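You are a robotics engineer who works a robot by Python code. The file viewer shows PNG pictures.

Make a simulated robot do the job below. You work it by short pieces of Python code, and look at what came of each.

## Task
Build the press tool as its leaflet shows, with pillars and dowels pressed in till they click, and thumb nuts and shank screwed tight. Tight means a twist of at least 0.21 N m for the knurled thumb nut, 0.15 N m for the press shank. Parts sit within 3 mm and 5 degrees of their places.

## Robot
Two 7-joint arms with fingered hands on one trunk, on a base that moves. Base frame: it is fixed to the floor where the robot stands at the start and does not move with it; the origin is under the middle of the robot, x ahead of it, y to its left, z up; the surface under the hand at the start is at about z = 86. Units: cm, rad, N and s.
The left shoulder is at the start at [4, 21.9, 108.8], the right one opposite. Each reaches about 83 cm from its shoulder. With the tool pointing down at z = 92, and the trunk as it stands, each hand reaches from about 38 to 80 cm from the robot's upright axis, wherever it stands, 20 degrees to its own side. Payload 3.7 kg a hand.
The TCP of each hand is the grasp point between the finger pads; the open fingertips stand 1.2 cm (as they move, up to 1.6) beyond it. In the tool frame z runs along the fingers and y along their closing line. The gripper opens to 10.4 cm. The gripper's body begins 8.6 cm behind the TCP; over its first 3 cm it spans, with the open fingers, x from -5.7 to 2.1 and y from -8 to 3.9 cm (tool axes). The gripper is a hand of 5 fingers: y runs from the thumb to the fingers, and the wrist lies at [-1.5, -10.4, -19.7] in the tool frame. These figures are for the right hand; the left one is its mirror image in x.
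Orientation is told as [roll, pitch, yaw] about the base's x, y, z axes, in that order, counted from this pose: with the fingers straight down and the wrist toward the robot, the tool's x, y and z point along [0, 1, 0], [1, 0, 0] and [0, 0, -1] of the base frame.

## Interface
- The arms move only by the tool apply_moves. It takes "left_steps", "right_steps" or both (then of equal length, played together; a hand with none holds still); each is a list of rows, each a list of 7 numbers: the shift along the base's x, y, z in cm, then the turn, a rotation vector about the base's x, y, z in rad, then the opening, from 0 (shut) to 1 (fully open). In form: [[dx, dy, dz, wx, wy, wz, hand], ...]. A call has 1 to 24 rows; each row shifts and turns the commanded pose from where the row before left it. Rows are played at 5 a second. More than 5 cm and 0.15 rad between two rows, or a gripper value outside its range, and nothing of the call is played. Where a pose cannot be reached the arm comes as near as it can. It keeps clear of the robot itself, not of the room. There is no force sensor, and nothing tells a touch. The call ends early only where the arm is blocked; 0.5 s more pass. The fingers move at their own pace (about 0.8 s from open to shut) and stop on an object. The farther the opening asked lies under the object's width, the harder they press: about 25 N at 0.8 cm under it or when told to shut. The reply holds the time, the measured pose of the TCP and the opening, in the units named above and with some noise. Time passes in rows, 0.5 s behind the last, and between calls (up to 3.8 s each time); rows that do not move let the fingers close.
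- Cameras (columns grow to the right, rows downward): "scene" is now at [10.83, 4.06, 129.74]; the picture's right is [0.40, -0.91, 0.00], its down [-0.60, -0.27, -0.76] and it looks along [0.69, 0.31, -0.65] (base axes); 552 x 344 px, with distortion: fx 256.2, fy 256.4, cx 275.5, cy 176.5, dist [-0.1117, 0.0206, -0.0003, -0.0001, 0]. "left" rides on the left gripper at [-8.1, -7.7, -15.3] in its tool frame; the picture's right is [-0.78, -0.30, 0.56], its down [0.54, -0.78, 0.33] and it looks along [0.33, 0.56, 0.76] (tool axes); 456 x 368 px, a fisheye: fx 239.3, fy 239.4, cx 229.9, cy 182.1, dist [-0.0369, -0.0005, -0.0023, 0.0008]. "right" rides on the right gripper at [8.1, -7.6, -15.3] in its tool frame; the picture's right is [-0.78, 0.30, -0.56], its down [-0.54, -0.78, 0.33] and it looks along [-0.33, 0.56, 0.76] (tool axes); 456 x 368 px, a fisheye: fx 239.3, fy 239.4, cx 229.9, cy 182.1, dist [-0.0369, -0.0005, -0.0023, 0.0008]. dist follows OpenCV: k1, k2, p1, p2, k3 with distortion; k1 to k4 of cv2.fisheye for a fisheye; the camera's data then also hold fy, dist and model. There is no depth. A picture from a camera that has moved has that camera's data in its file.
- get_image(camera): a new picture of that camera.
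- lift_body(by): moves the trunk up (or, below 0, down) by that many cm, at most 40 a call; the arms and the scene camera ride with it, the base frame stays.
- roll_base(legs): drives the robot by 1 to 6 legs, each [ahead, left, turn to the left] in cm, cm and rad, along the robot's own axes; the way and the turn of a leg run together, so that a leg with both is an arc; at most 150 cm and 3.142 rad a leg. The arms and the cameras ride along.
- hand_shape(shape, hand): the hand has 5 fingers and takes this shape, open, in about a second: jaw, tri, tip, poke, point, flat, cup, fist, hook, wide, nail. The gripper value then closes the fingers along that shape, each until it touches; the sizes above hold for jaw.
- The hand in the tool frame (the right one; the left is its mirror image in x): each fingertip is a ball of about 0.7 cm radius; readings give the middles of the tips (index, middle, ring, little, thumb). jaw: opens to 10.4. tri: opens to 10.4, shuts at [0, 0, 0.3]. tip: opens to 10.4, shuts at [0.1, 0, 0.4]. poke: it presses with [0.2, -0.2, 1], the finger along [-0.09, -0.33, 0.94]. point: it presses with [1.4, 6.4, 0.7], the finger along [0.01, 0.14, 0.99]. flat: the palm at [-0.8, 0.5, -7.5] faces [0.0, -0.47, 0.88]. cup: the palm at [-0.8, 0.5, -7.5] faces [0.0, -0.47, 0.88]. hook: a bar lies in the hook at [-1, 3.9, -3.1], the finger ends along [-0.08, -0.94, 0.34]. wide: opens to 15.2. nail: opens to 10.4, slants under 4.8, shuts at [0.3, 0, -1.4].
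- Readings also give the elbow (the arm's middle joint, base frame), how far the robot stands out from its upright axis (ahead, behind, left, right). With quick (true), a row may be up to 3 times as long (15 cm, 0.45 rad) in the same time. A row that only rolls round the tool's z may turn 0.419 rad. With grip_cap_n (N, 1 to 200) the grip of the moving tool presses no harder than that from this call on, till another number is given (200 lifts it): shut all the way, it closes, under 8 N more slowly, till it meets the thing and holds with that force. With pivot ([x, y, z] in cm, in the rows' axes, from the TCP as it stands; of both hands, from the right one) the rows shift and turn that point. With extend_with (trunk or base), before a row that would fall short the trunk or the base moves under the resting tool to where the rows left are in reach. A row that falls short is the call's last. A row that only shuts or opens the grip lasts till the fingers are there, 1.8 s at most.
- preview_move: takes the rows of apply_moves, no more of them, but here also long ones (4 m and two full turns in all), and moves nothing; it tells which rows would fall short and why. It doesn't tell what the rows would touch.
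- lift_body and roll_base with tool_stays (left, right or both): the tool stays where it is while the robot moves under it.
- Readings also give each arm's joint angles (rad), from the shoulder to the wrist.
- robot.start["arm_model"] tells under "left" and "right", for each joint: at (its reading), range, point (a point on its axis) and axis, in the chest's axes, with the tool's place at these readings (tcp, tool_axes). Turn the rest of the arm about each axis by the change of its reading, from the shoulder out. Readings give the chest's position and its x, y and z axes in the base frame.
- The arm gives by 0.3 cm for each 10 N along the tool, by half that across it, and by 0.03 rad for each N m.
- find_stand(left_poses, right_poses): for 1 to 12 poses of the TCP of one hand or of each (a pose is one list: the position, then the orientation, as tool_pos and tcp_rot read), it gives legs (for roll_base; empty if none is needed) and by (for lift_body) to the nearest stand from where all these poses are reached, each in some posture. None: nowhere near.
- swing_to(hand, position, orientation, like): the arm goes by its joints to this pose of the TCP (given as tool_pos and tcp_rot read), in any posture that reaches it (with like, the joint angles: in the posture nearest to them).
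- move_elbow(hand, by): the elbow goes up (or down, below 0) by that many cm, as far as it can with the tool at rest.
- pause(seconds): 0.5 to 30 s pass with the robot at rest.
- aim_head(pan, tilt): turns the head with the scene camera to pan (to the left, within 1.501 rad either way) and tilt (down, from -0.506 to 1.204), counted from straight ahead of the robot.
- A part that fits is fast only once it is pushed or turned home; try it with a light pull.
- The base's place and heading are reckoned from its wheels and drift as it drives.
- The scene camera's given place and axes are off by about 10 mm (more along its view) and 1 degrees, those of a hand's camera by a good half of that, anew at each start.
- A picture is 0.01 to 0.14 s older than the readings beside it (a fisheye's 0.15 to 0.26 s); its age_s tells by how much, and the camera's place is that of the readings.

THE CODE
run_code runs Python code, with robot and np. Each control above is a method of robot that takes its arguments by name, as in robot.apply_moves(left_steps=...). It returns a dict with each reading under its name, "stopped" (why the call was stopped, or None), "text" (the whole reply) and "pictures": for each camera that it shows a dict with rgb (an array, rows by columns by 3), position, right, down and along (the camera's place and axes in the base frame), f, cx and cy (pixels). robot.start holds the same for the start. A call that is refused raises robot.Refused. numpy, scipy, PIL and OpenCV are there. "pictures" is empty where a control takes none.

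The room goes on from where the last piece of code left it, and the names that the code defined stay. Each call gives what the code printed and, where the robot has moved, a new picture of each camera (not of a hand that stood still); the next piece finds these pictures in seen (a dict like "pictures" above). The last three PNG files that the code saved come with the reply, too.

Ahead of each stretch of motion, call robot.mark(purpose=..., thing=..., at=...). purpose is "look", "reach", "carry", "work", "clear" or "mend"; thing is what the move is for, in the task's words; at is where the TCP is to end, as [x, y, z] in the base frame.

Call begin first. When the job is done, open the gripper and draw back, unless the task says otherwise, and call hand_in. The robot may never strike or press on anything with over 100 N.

Request:
begin()

```text
The code runs in /workdir/runs/start0.
t: 0.0
left_tool_pos: [30.64, 29.86, 119.0]
left_tcp_rot: [-0.001, -0.001, 0.003]
left_grip_width: 10.35
left_shape: jaw
left_fingertips: [[-0.64, 5.87, 0.31], [1.12, 5.88, 0.38], [2.81, 6.06, -0.08], [4.32, 5.73, -1.92], [0.04, -5.86, 0.22]]
left_joint angles: [0.288, 2.094, 0.602, 2.046, 2.087, -1.508, 0.707]
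left_elbow: [0.66, 49.1, 125.62]
right_tool_pos: [42.54, -1.06, 119.36]
right_tcp_rot: [-0.001, 0.0, 0.0]
right_grip_width: 10.38
right_shape: jaw
right_fingertips: [[0.62, 5.76, 0.29], [-1.07, 5.9, 0.33], [-2.78, 5.83, -0.06], [-4.31, 5.69, -1.83], [-0.02, -5.97, 0.22]]
right_joint angles: [2.171, 0.29, -1.271, 1.59, -1.611, 1.859, -1.854]
right_elbow: [29.33, -29.23, 126.51]
trunk travel left (down, up): [-32.5, 14.6]
robot x, y, heading: [-0.05, 0.27, 0.003]
stands out: [50.2, 38.7, 56.9, 35.8]
chest position: [0.02, 0.11, 108.76]
chest axes: [[1.0, 0.0, -0.0005], [0.0, 1.0, -0.0014], [0.0005, 0.0014, 1.0]]
head pan, tilt: [0.417, 0.712]
at 0 s; pictures: scene, right, left
```

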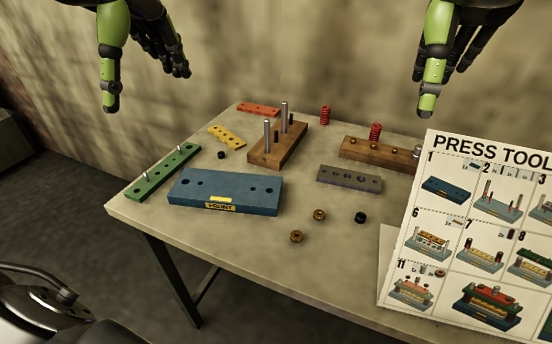

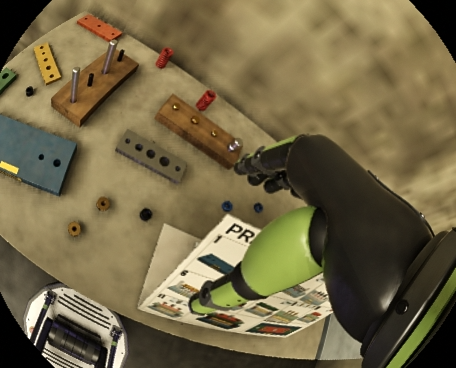

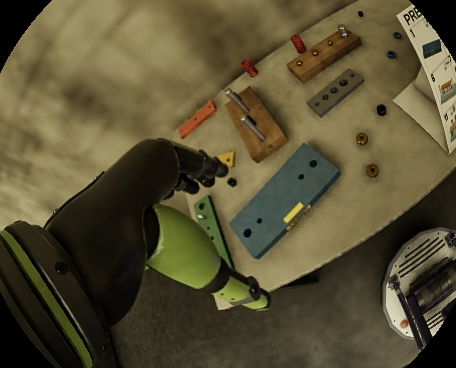

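```python
import numpy as np, cv2, json
from PIL import Image
s=robot.start
for k,v in s.items():
    if k not in('pictures','text'): print(k, v)
for k,p in s['pictures'].items():
    print(k,{a:b for a,b in p.items() if a!='rgb'})
def up(p,name,box=None,k=3):
    im=Image.fromarray(np.asarray(p['rgb'] if isinstance(p,dict) else p).astype(np.uint8))
    if box: im=im.crop(box)
    im=im.resize((int(im.width*k),int(im.height*k)),Image.LANCZOS); im.save(name)
up(s['pictures']['scene'],'a.png',k=3)
up(s['pictures']['right'],'b.png',k=3)
up(s['pictures']['left'],'c.png',k=3)
```

```text
stopped None
t 0.0
left_tool_pos [30.64, 29.86, 119.0]
left_tcp_rot [-0.001, -0.001, 0.003]
left_grip_width 10.35
left_shape jaw
left_fingertips [[-0.64, 5.87, 0.31], [1.12, 5.88, 0.38], [2.81, 6.06, -0.08], [4.32, 5.73, -1.92], [0.04, -5.86, 0.22]]
left_joint angles [0.288, 2.094, 0.602, 2.046, 2.087, -1.508, 0.707]
left_elbow [0.66, 49.1, 125.62]
right_tool_pos [42.54, -1.06, 119.36]
right_tcp_rot [-0.001, 0.0, 0.0]
right_grip_width 10.38
right_shape jaw
right_fingertips [[0.62, 5.76, 0.29], [-1.07, 5.9, 0.33], [-2.78, 5.83, -0.06], [-4.31, 5.69, -1.83], [-0.02, -5.97, 0.22]]
right_joint angles [2.171, 0.29, -1.271, 1.59, -1.611, 1.859, -1.854]
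right_elbow [29.33, -29.23, 126.51]
trunk travel left (down, up) [-32.5, 14.6]
robot x, y, heading [-0.05, 0.27, 0.003]
stands out [50.2, 38.7, 56.9, 35.8]
chest position [0.02, 0.11, 108.76]
chest axes [[1.0, 0.0, -0.0005], [0.0, 1.0, -0.0014], [0.0005, 0.0014, 1.0]]
head pan, tilt [0.417, 0.712]
arm_model {'left': {'at': [0.2878, 2.09387, 0.60161, 2.045, 2.08794, -1.50849, 0.70686], 'range': [[-1.15192, 2.96706], [-0.40143, 2.56563], [-2.56563, 2.56563], [0.03491, 2.51327], [-2.86234, 2.86234], [-2.00713, 2.00713], [-3.00197, 3.00197]], 'point': [[3.95, 14.91, 0.08], [3.95, 21.76, 0.09], [2.59, 30.0, 4.66], [0.74, 48.65, 16.73], [7.12, 43.86, 22.04], [19.94, 30.97, 30.15], [23.26, 30.97, 25.76]], 'axis': [[0.0, -1.0, -0.0014], [0.9587, -0.0004, 0.2843], [0.142, -0.8656, -0.4802], [0.7456, 0.4126, -0.5232], [-0.6441, 0.6477, -0.4071], [-0.5173, -0.7608, -0.392], [-0.6026, -0.0015, 0.798]], 'slides': [False, False, False, False, False, False, False], 'tcp': [30.41, 29.5, 10.43], 'tool_axes': [[-0.0014, 1.0, 0.0008], [1.0, 0.0014, 0.001], [0.001, 0.0008, -1.0]]}, 'right': {'at': [2.17119, 0.2899, -1.27008, 1.58947, -1.61024, 1.85808, -1.85424], 'range': [[-1.15192, 2.96706], [-0.40143, 2.56563], [-2.56563, 2.56563], [0.03491, 2.51327], [-2.86234, 2.86234], [-2.00713, 2.00713], [-3.00197, 3.00197]], 'point': [[3.95, -15.22, 0.04], [3.95, -22.07, 0.03], [11.47, -24.8, 5.18], [29.13, -29.33, 18.0], [31.12, -21.25, 22.75], [31.98, -2.94, 30.51], [35.29, -2.93, 26.12]], 'axis': [[0.0, -1.0, -0.0014], [0.5654, 0.0012, -0.8248], [0.7904, -0.2867, 0.5413], [-0.6098, -0.2849, 0.7396], [0.043, 0.9199, 0.3898], [-0.7667, 0.2806, -0.5774], [0.6021, 0.0021, -0.7984]], 'slides': [False, False, False, False, False, False, False], 'tcp': [42.43, -1.39, 10.8], 'tool_axes': [[-0.0005, 1.0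, 0.0023], [1.0, 0.0005, 0.0004], [0.0004, 0.0023, -1.0]]}}
scene {'position': array([ 10.83,   4.06, 129.74]), 'right': array([ 0.4046, -0.9145,  0.0011]), 'down': array([-0.5977, -0.2653, -0.7565]), 'along': array([ 0.6922,  0.3054, -0.6539]), 'f': 256.2, 'cx': 275.5, 'cy': 176.5, 'fy': 256.4, 'dist': array([-1.117e-01,  2.060e-02, -3.000e-04, -1.000e-04,  0.000e+00]), 'model': 'radial', 'age_s': 0.044}
right {'position': array([ 34.89,   7.02, 134.63]), 'right': array([ 0.2968, -0.7751,  0.5578]), 'down': array([-0.7766, -0.5358, -0.3313]), 'along': array([ 0.5557, -0.335 , -0.7609]), 'f': 239.3, 'cx': 229.9, 'cy': 182.1, 'fy': 239.4, 'dist': array([-0.0369, -0.0005, -0.0023,  0.0008]), 'model': 'fisheye', 'age_s': 0.249}
left {'position': array([ 22.97,  21.74, 134.24]), 'right': array([-0.2955, -0.7773, -0.5554]), 'down': array([-0.7778,  0.5333, -0.3325]), 'along': array([ 0.5546,  0.3338, -0.7622]), 'f': 239.3, 'cx': 229.9, 'cy': 182.1, 'fy': 239.4, 'dist': array([-0.0369, -0.0005, -0.0023,  0.0008]), 'model': 'fisheye', 'age_s': 0.172}
at 0 s; pictures: a.png, b.png, c.png
```

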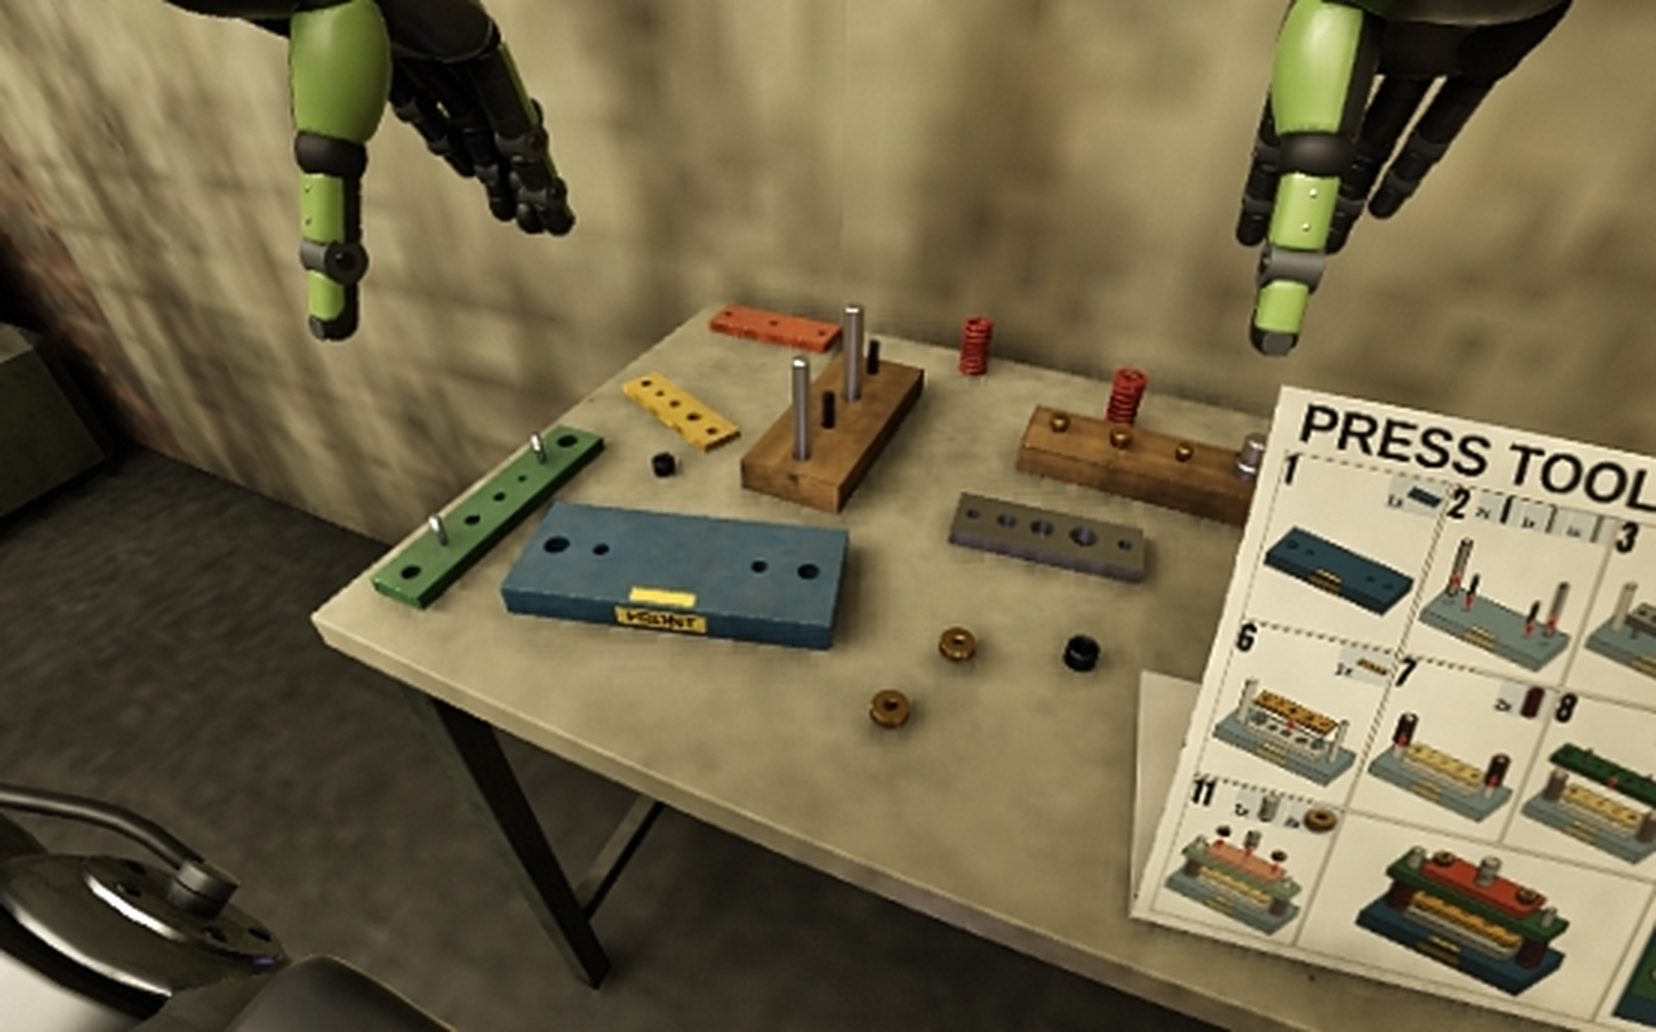

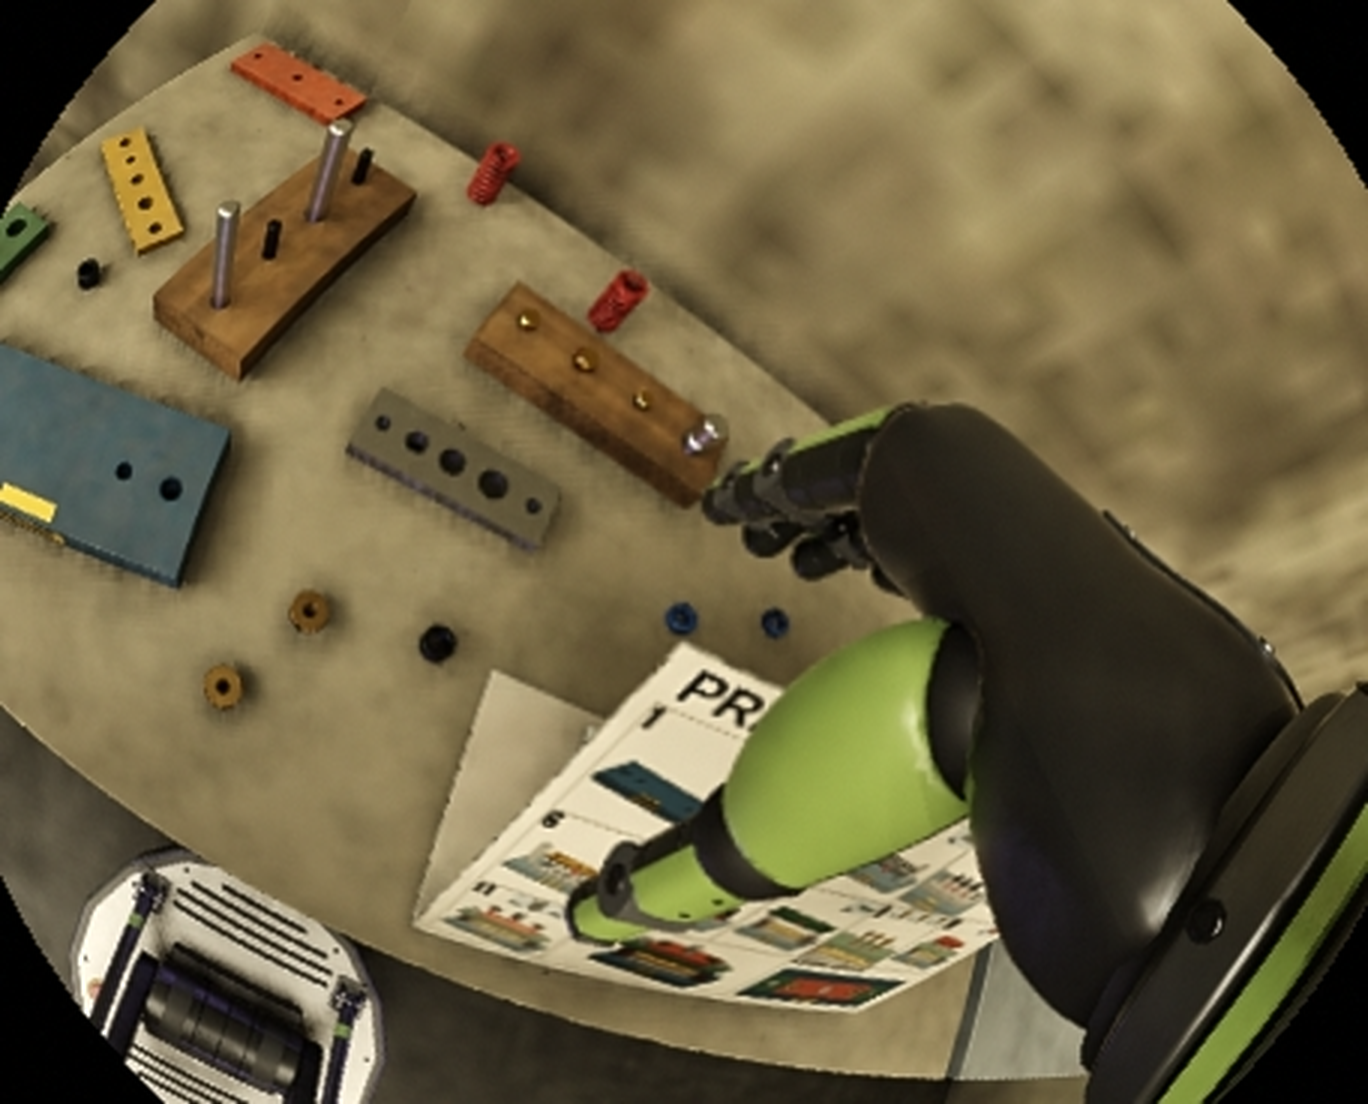

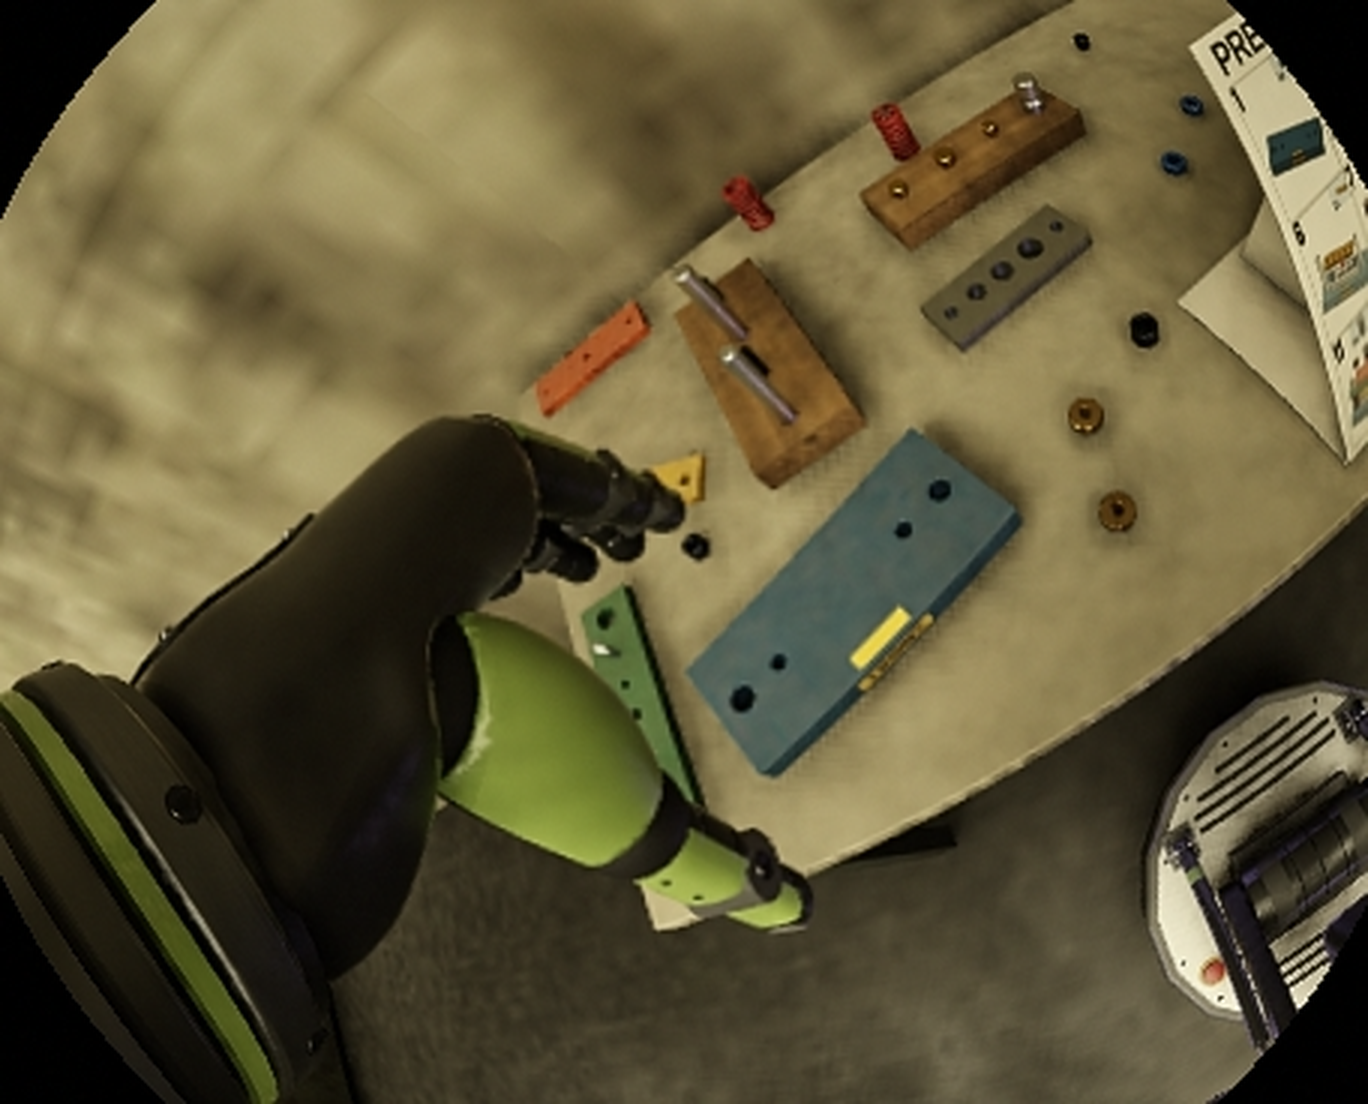

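```python
robot.mark(purpose="look",thing="leaflet",at=[42.5,-1,119.4])
r=robot.aim_head(pan=-0.45,tilt=0.8)
print(r['text'])
def avg(cam,n=6):
    ps=[]
    for i in range(n):
        r=robot.get_image(camera=cam)
        p=r['pictures'][cam] if 'pictures' in r else r
        ps.append(p)
    q=dict(ps[-1]); q['rgb']=np.mean([p['rgb'].astype(float) for p in ps],0)
    for k in('position','right','down','along'): q[k]=np.mean([p[k] for p in ps],0)
    return q
p=avg('scene'); S1=p
print({a:b for a,b in p.items() if a!='rgb'})
up(p,'a.png',k=3)
```

```text
t: 1.6
left_tool_pos: [30.64, 29.85, 118.99]
left_tcp_rot: [-0.002, -0.001, 0.003]
left_grip_width: 10.35
left_shape: jaw
left_fingertips: [[-0.64, 5.87, 0.31], [1.12, 5.88, 0.38], [2.81, 6.06, -0.08], [4.32, 5.73, -1.92], [0.04, -5.86, 0.22]]
left_joint angles: [0.288, 2.094, 0.602, 2.044, 2.089, -1.508, 0.707]
left_elbow: [0.66, 49.1, 125.62]
right_tool_pos: [42.54, -1.07, 119.38]
right_tcp_rot: [-0.003, 0.002, 0.0]
right_grip_width: 10.38
right_shape: jaw
right_fingertips: [[0.62, 5.76, 0.29], [-1.07, 5.9, 0.33], [-2.78, 5.83, -0.06], [-4.31, 5.69, -1.83], [-0.02, -5.97, 0.22]]
right_joint angles: [2.171, 0.29, -1.271, 1.588, -1.609, 1.859, -1.855]
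right_elbow: [29.22, -29.41, 127.08]
trunk travel left (down, up): [-32.5, 14.6]
robot x, y, heading: [-0.05, 0.27, 0.003]
stands out: [50.2, 38.7, 56.9, 35.8]
chest position: [0.02, 0.11, 108.76]
chest axes: [[1.0, 0.0, -0.0005], [0.0, 1.0, -0.0014], [0.0005, 0.0014, 1.0]]
head pan, tilt: [-0.45, 0.801]
{'position': array([ 10.26,  -3.79, 128.92]), 'right': array([-0.4352, -0.9003,  0.0015]), 'down': array([-0.6465,  0.3114, -0.6965]), 'along': array([ 0.6266, -0.304 , -0.7175]), 'f': 256.2, 'cx': 275.5, 'cy': 176.5, 'fy': 256.4, 'dist': array([-1.117e-01,  2.060e-02, -3.000e-04, -1.000e-04,  0.000e+00]), 'model': 'radial', 'age_s': 0.05}
at 2 s; pictures: scene, a.png
```

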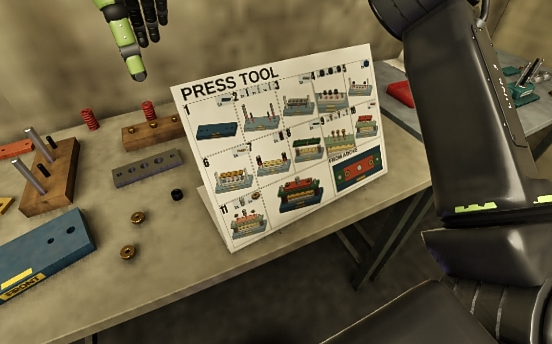

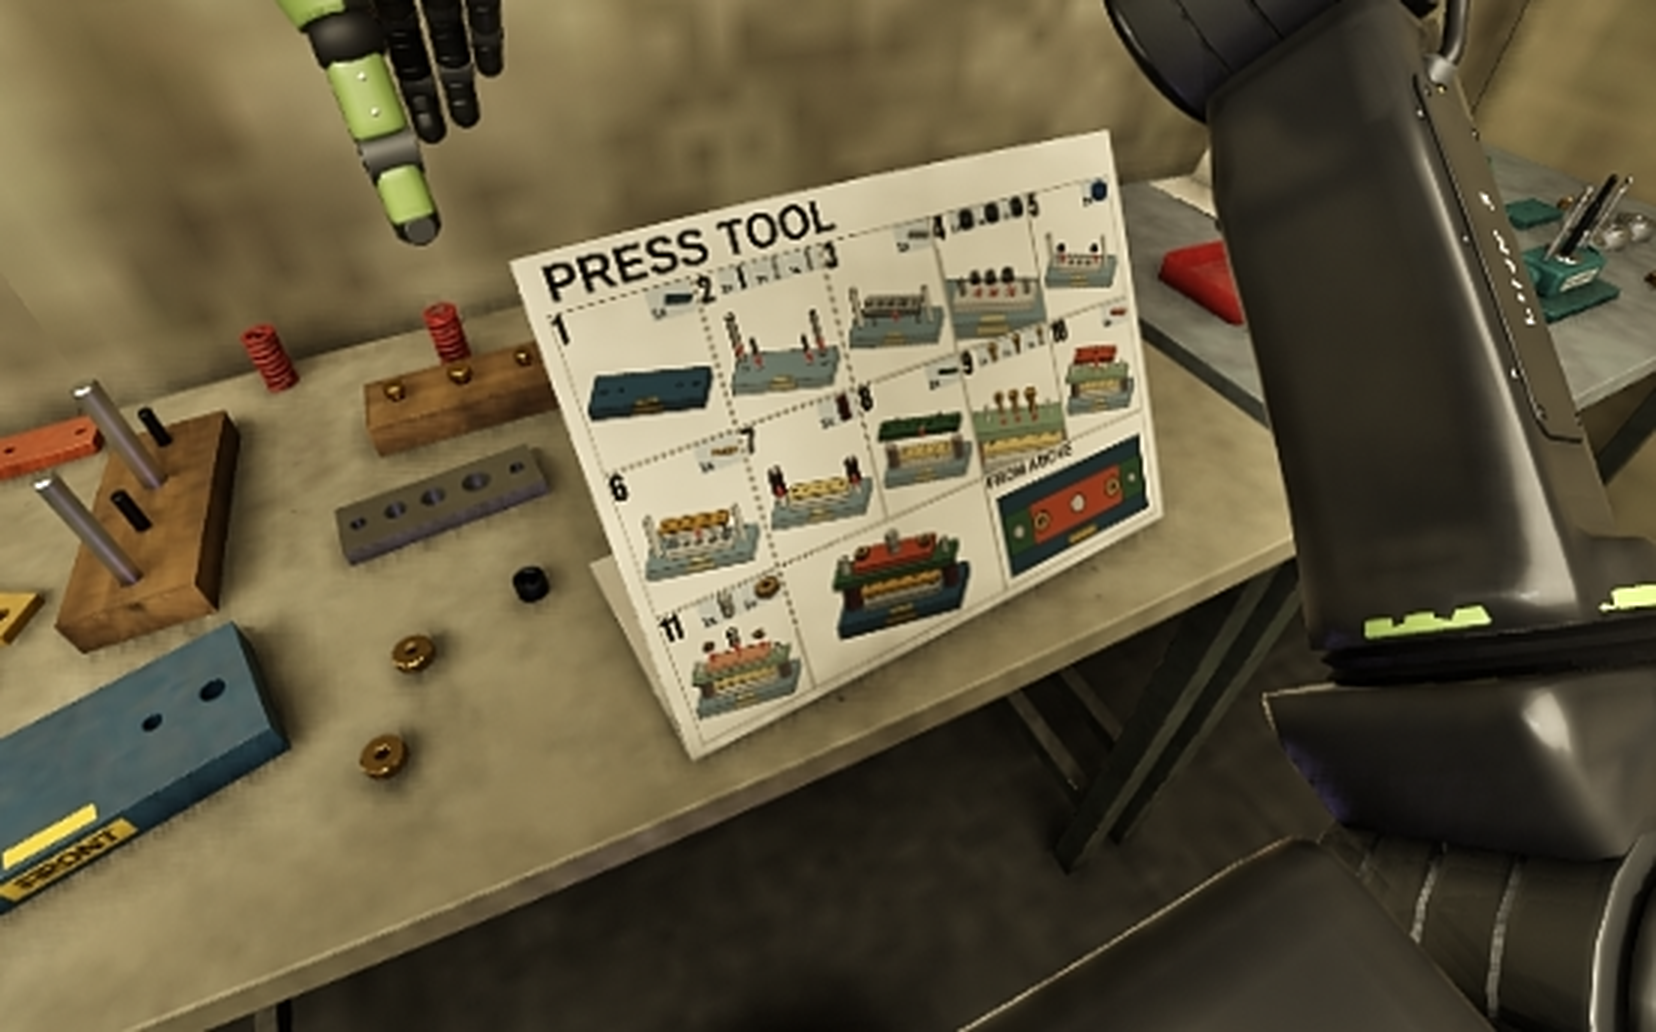

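```python
def Rcam(p): return np.array([p['right'],p['down'],p['along']],float)  # rows
def ray(p,uv):
    uv=np.array(uv,float).reshape(-1,1,2)
    K=np.array([[p['f'],0,p['cx']],[0,p['fy'],p['cy']],[0,0,1]])
    if p['model']=='fisheye':
        x=(uv[:,0,0]-p['cx'])/p['f']; y=(uv[:,0,1]-p['cy'])/p['fy']
        td=np.hypot(x,y); th=td.copy(); k=p['dist']
        for i in range(10):
            th=th-(th*(1+k[0]*th**2+k[1]*th**4+k[2]*th**6+k[3]*th**8)-td)/(1+3*k[0]*th**2+5*k[1]*th**4+7*k[2]*th**6+9*k[3]*th**8)
        sc=np.sin(th)/np.maximum(td,1e-9)
        d=np.c_[x*sc,y*sc,np.cos(th)]
    else:
        n=cv2.undistortPointsIter(uv,K,np.array(p['dist'],float),None,None,(cv2.TERM_CRITERIA_COUNT|cv2.TERM_CRITERIA_EPS,50,1e-9))[:,0]
        d=np.c_[n,np.ones(len(n))]
    d=d@Rcam(p); return d/np.linalg.norm(d,axis=1,keepdims=True)
def proj(p,P):
    P=np.array(P,float); sh=P.shape[:-1]; P=P.reshape(-1,3)
    c=(P-p['position'])@Rcam(p).T; k=p['dist']
    if p['model']=='fisheye':
        r=np.hypot(c[:,0],c[:,1]); th=np.arctan2(r,c[:,2])
        td=th*(1+k[0]*th**2+k[1]*th**4+k[2]*th**6+k[3]*th**8)
        x=c[:,0]/np.maximum(r,1e-9)*td; y=c[:,1]/np.maximum(r,1e-9)*td
    else:
        a=c[:,0]/c[:,2]; b=c[:,1]/c[:,2]; r2=a*a+b*b
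        f=1+k[0]*r2+k[1]*r2*r2+k[4]*r2**3
        x=a*f+2*k[2]*a*b+k[3]*(r2+2*a*a); y=b*f+k[2]*(r2+2*b*b)+2*k[3]*a*b
    return np.c_[x*p['f']+p['cx'],y*p['fy']+p['cy']].reshape(sh+(2,))
def onz(p,uv,z):
    d=ray(p,uv); t=(z-p['position'][2])/d[:,2]; return p['position']+d*t[:,None]
def tri(obs):
    A=np.zeros((3,3));b=np.zeros(3);L=[]
    for p,uv in obs:
        d=ray(p,uv)[0]; M=np.eye(3)-np.outer(d,d); A+=M; b+=M@p['position']; L.append((M,p['position']))
    X=np.linalg.solve(A,b); return X,[round(float(np.linalg.norm(M@(X-o))),2) for M,o in L]
def u3(x,y,k=3): return ((x+.5)/k-.5,(y+.5)/k-.5)
def warp(p,O,ex,ey,w,h,ppc,interp=cv2.INTER_CUBIC):
    gx,gy=np.meshgrid(np.arange(int(w*ppc))/ppc,np.arange(int(h*ppc))/ppc)
    P=np.array(O)+gx[...,None]*np.array(ex)+gy[...,None]*np.array(ey)
    uv=proj(p,P).astype(np.float32)
    return np.clip(cv2.remap(np.asarray(p['rgb'],np.float32),uv[...,0],uv[...,1],interp),0,255).astype(np.uint8)
S0=s['pictures']['scene'];R0=s['pictures']['right'];L0=s['pictures']['left']
np.set_printoptions(precision=2,suppress=True,linewidth=160)
TL,e=tri([(S0,u3(1283,387)),(S1,u3(511,262)),(R0,u3(686,641)),(L0,u3(1189,47))]);print(TL,e)
BL,e=tri([(S0,u3(1131,915)),(S1,u3(695,758)),(R0,u3(414,925)),(L0,u3(1347,463))]);print(BL,e)
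BR,e=tri([(S1,u3(1163,516)),(R0,u3(860,1011))]);print(BR,e)
ex=(BR-BL);W=np.linalg.norm(ex);ex/=W; ey=BL-TL;H=np.linalg.norm(ey);ey/=H
print(W,H,ex,ey, proj(S1,TL+ex*W)*3)
im=warp(S1,TL-ex-ey,ex,ey,W+2,H+2,40,cv2.INTER_LANCZOS4); Image.fromarray(im).save('a.png')
```

```text
[ 47.5   -4.14 112.15] [0.93, 0.85, 0.03, 0.22]
[32.26 -5.1  88.05] [0.77, 1.1, 0.17, 0.58]
[ 36.28 -45.56  88.1 ] [0.34, 0.34]
40.658182851426666 28.523602261765365 [ 0.1 -1.   0. ] [-0.53 -0.03 -0.84] [1100.42  124.16]
at 2 s; pictures: a.png
```

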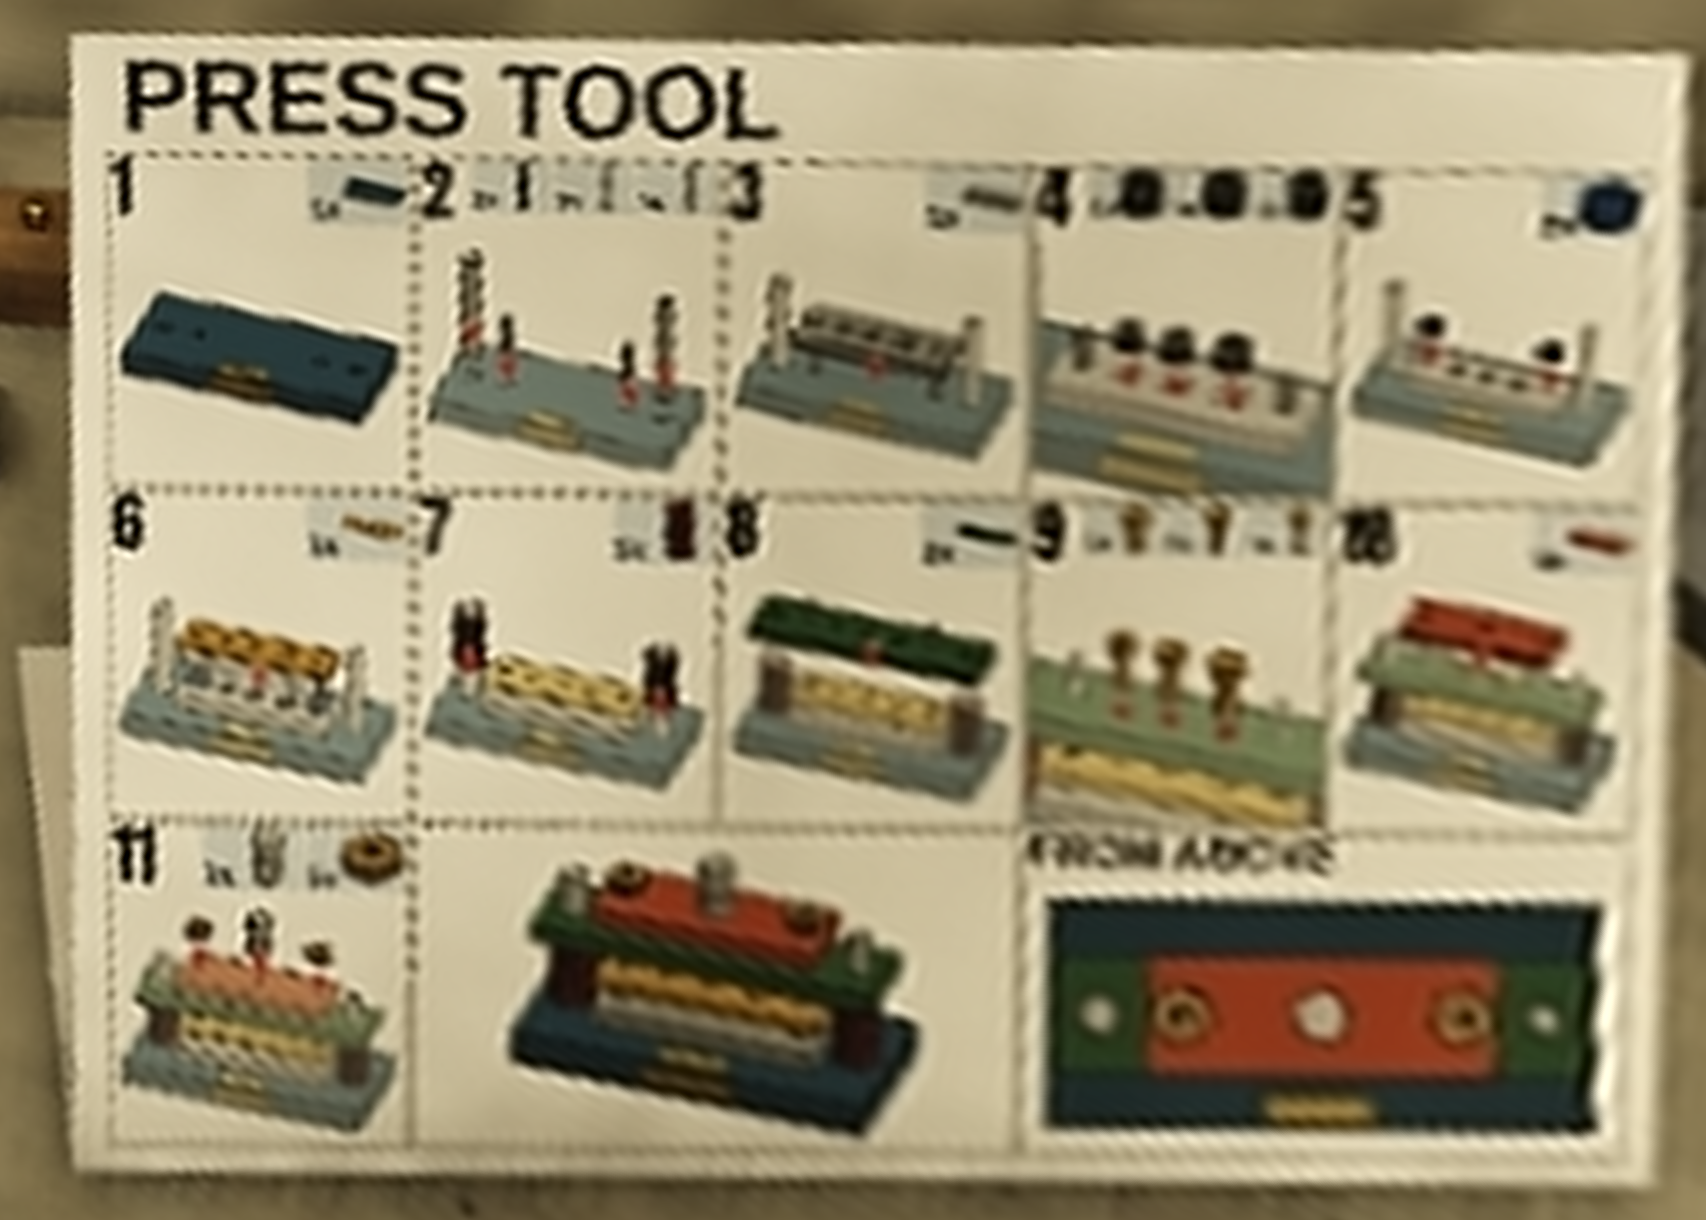

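```python
import os
print(os.cpu_count())
R1=avg('right',8);L1=avg('left',8)
rr=robot.get_image(camera='right'); print(rr.keys()); print(rr.get('text'))
for q in (R0,R1,L0,L1): print(q['position'],q['along'])
up(R1,'a.png',box=(0,0,280,260),k=6)
up(L1,'b.png',box=(160,0,456,280),k=6)
up(S0,'c.png',box=(100,85,430,260),k=6)
```

```text
2
dict_keys(['stopped', 'text', 'taken', 'pictures'])
taken
[ 34.89   7.02 134.63] [ 0.56 -0.34 -0.76]
[ 34.9    7.03 134.65] [ 0.56 -0.34 -0.76]
[ 22.97  21.74 134.24] [ 0.55  0.33 -0.76]
[ 22.99  21.74 134.25] [ 0.55  0.33 -0.76]
at 2 s; pictures: a.png, b.png, c.png
```

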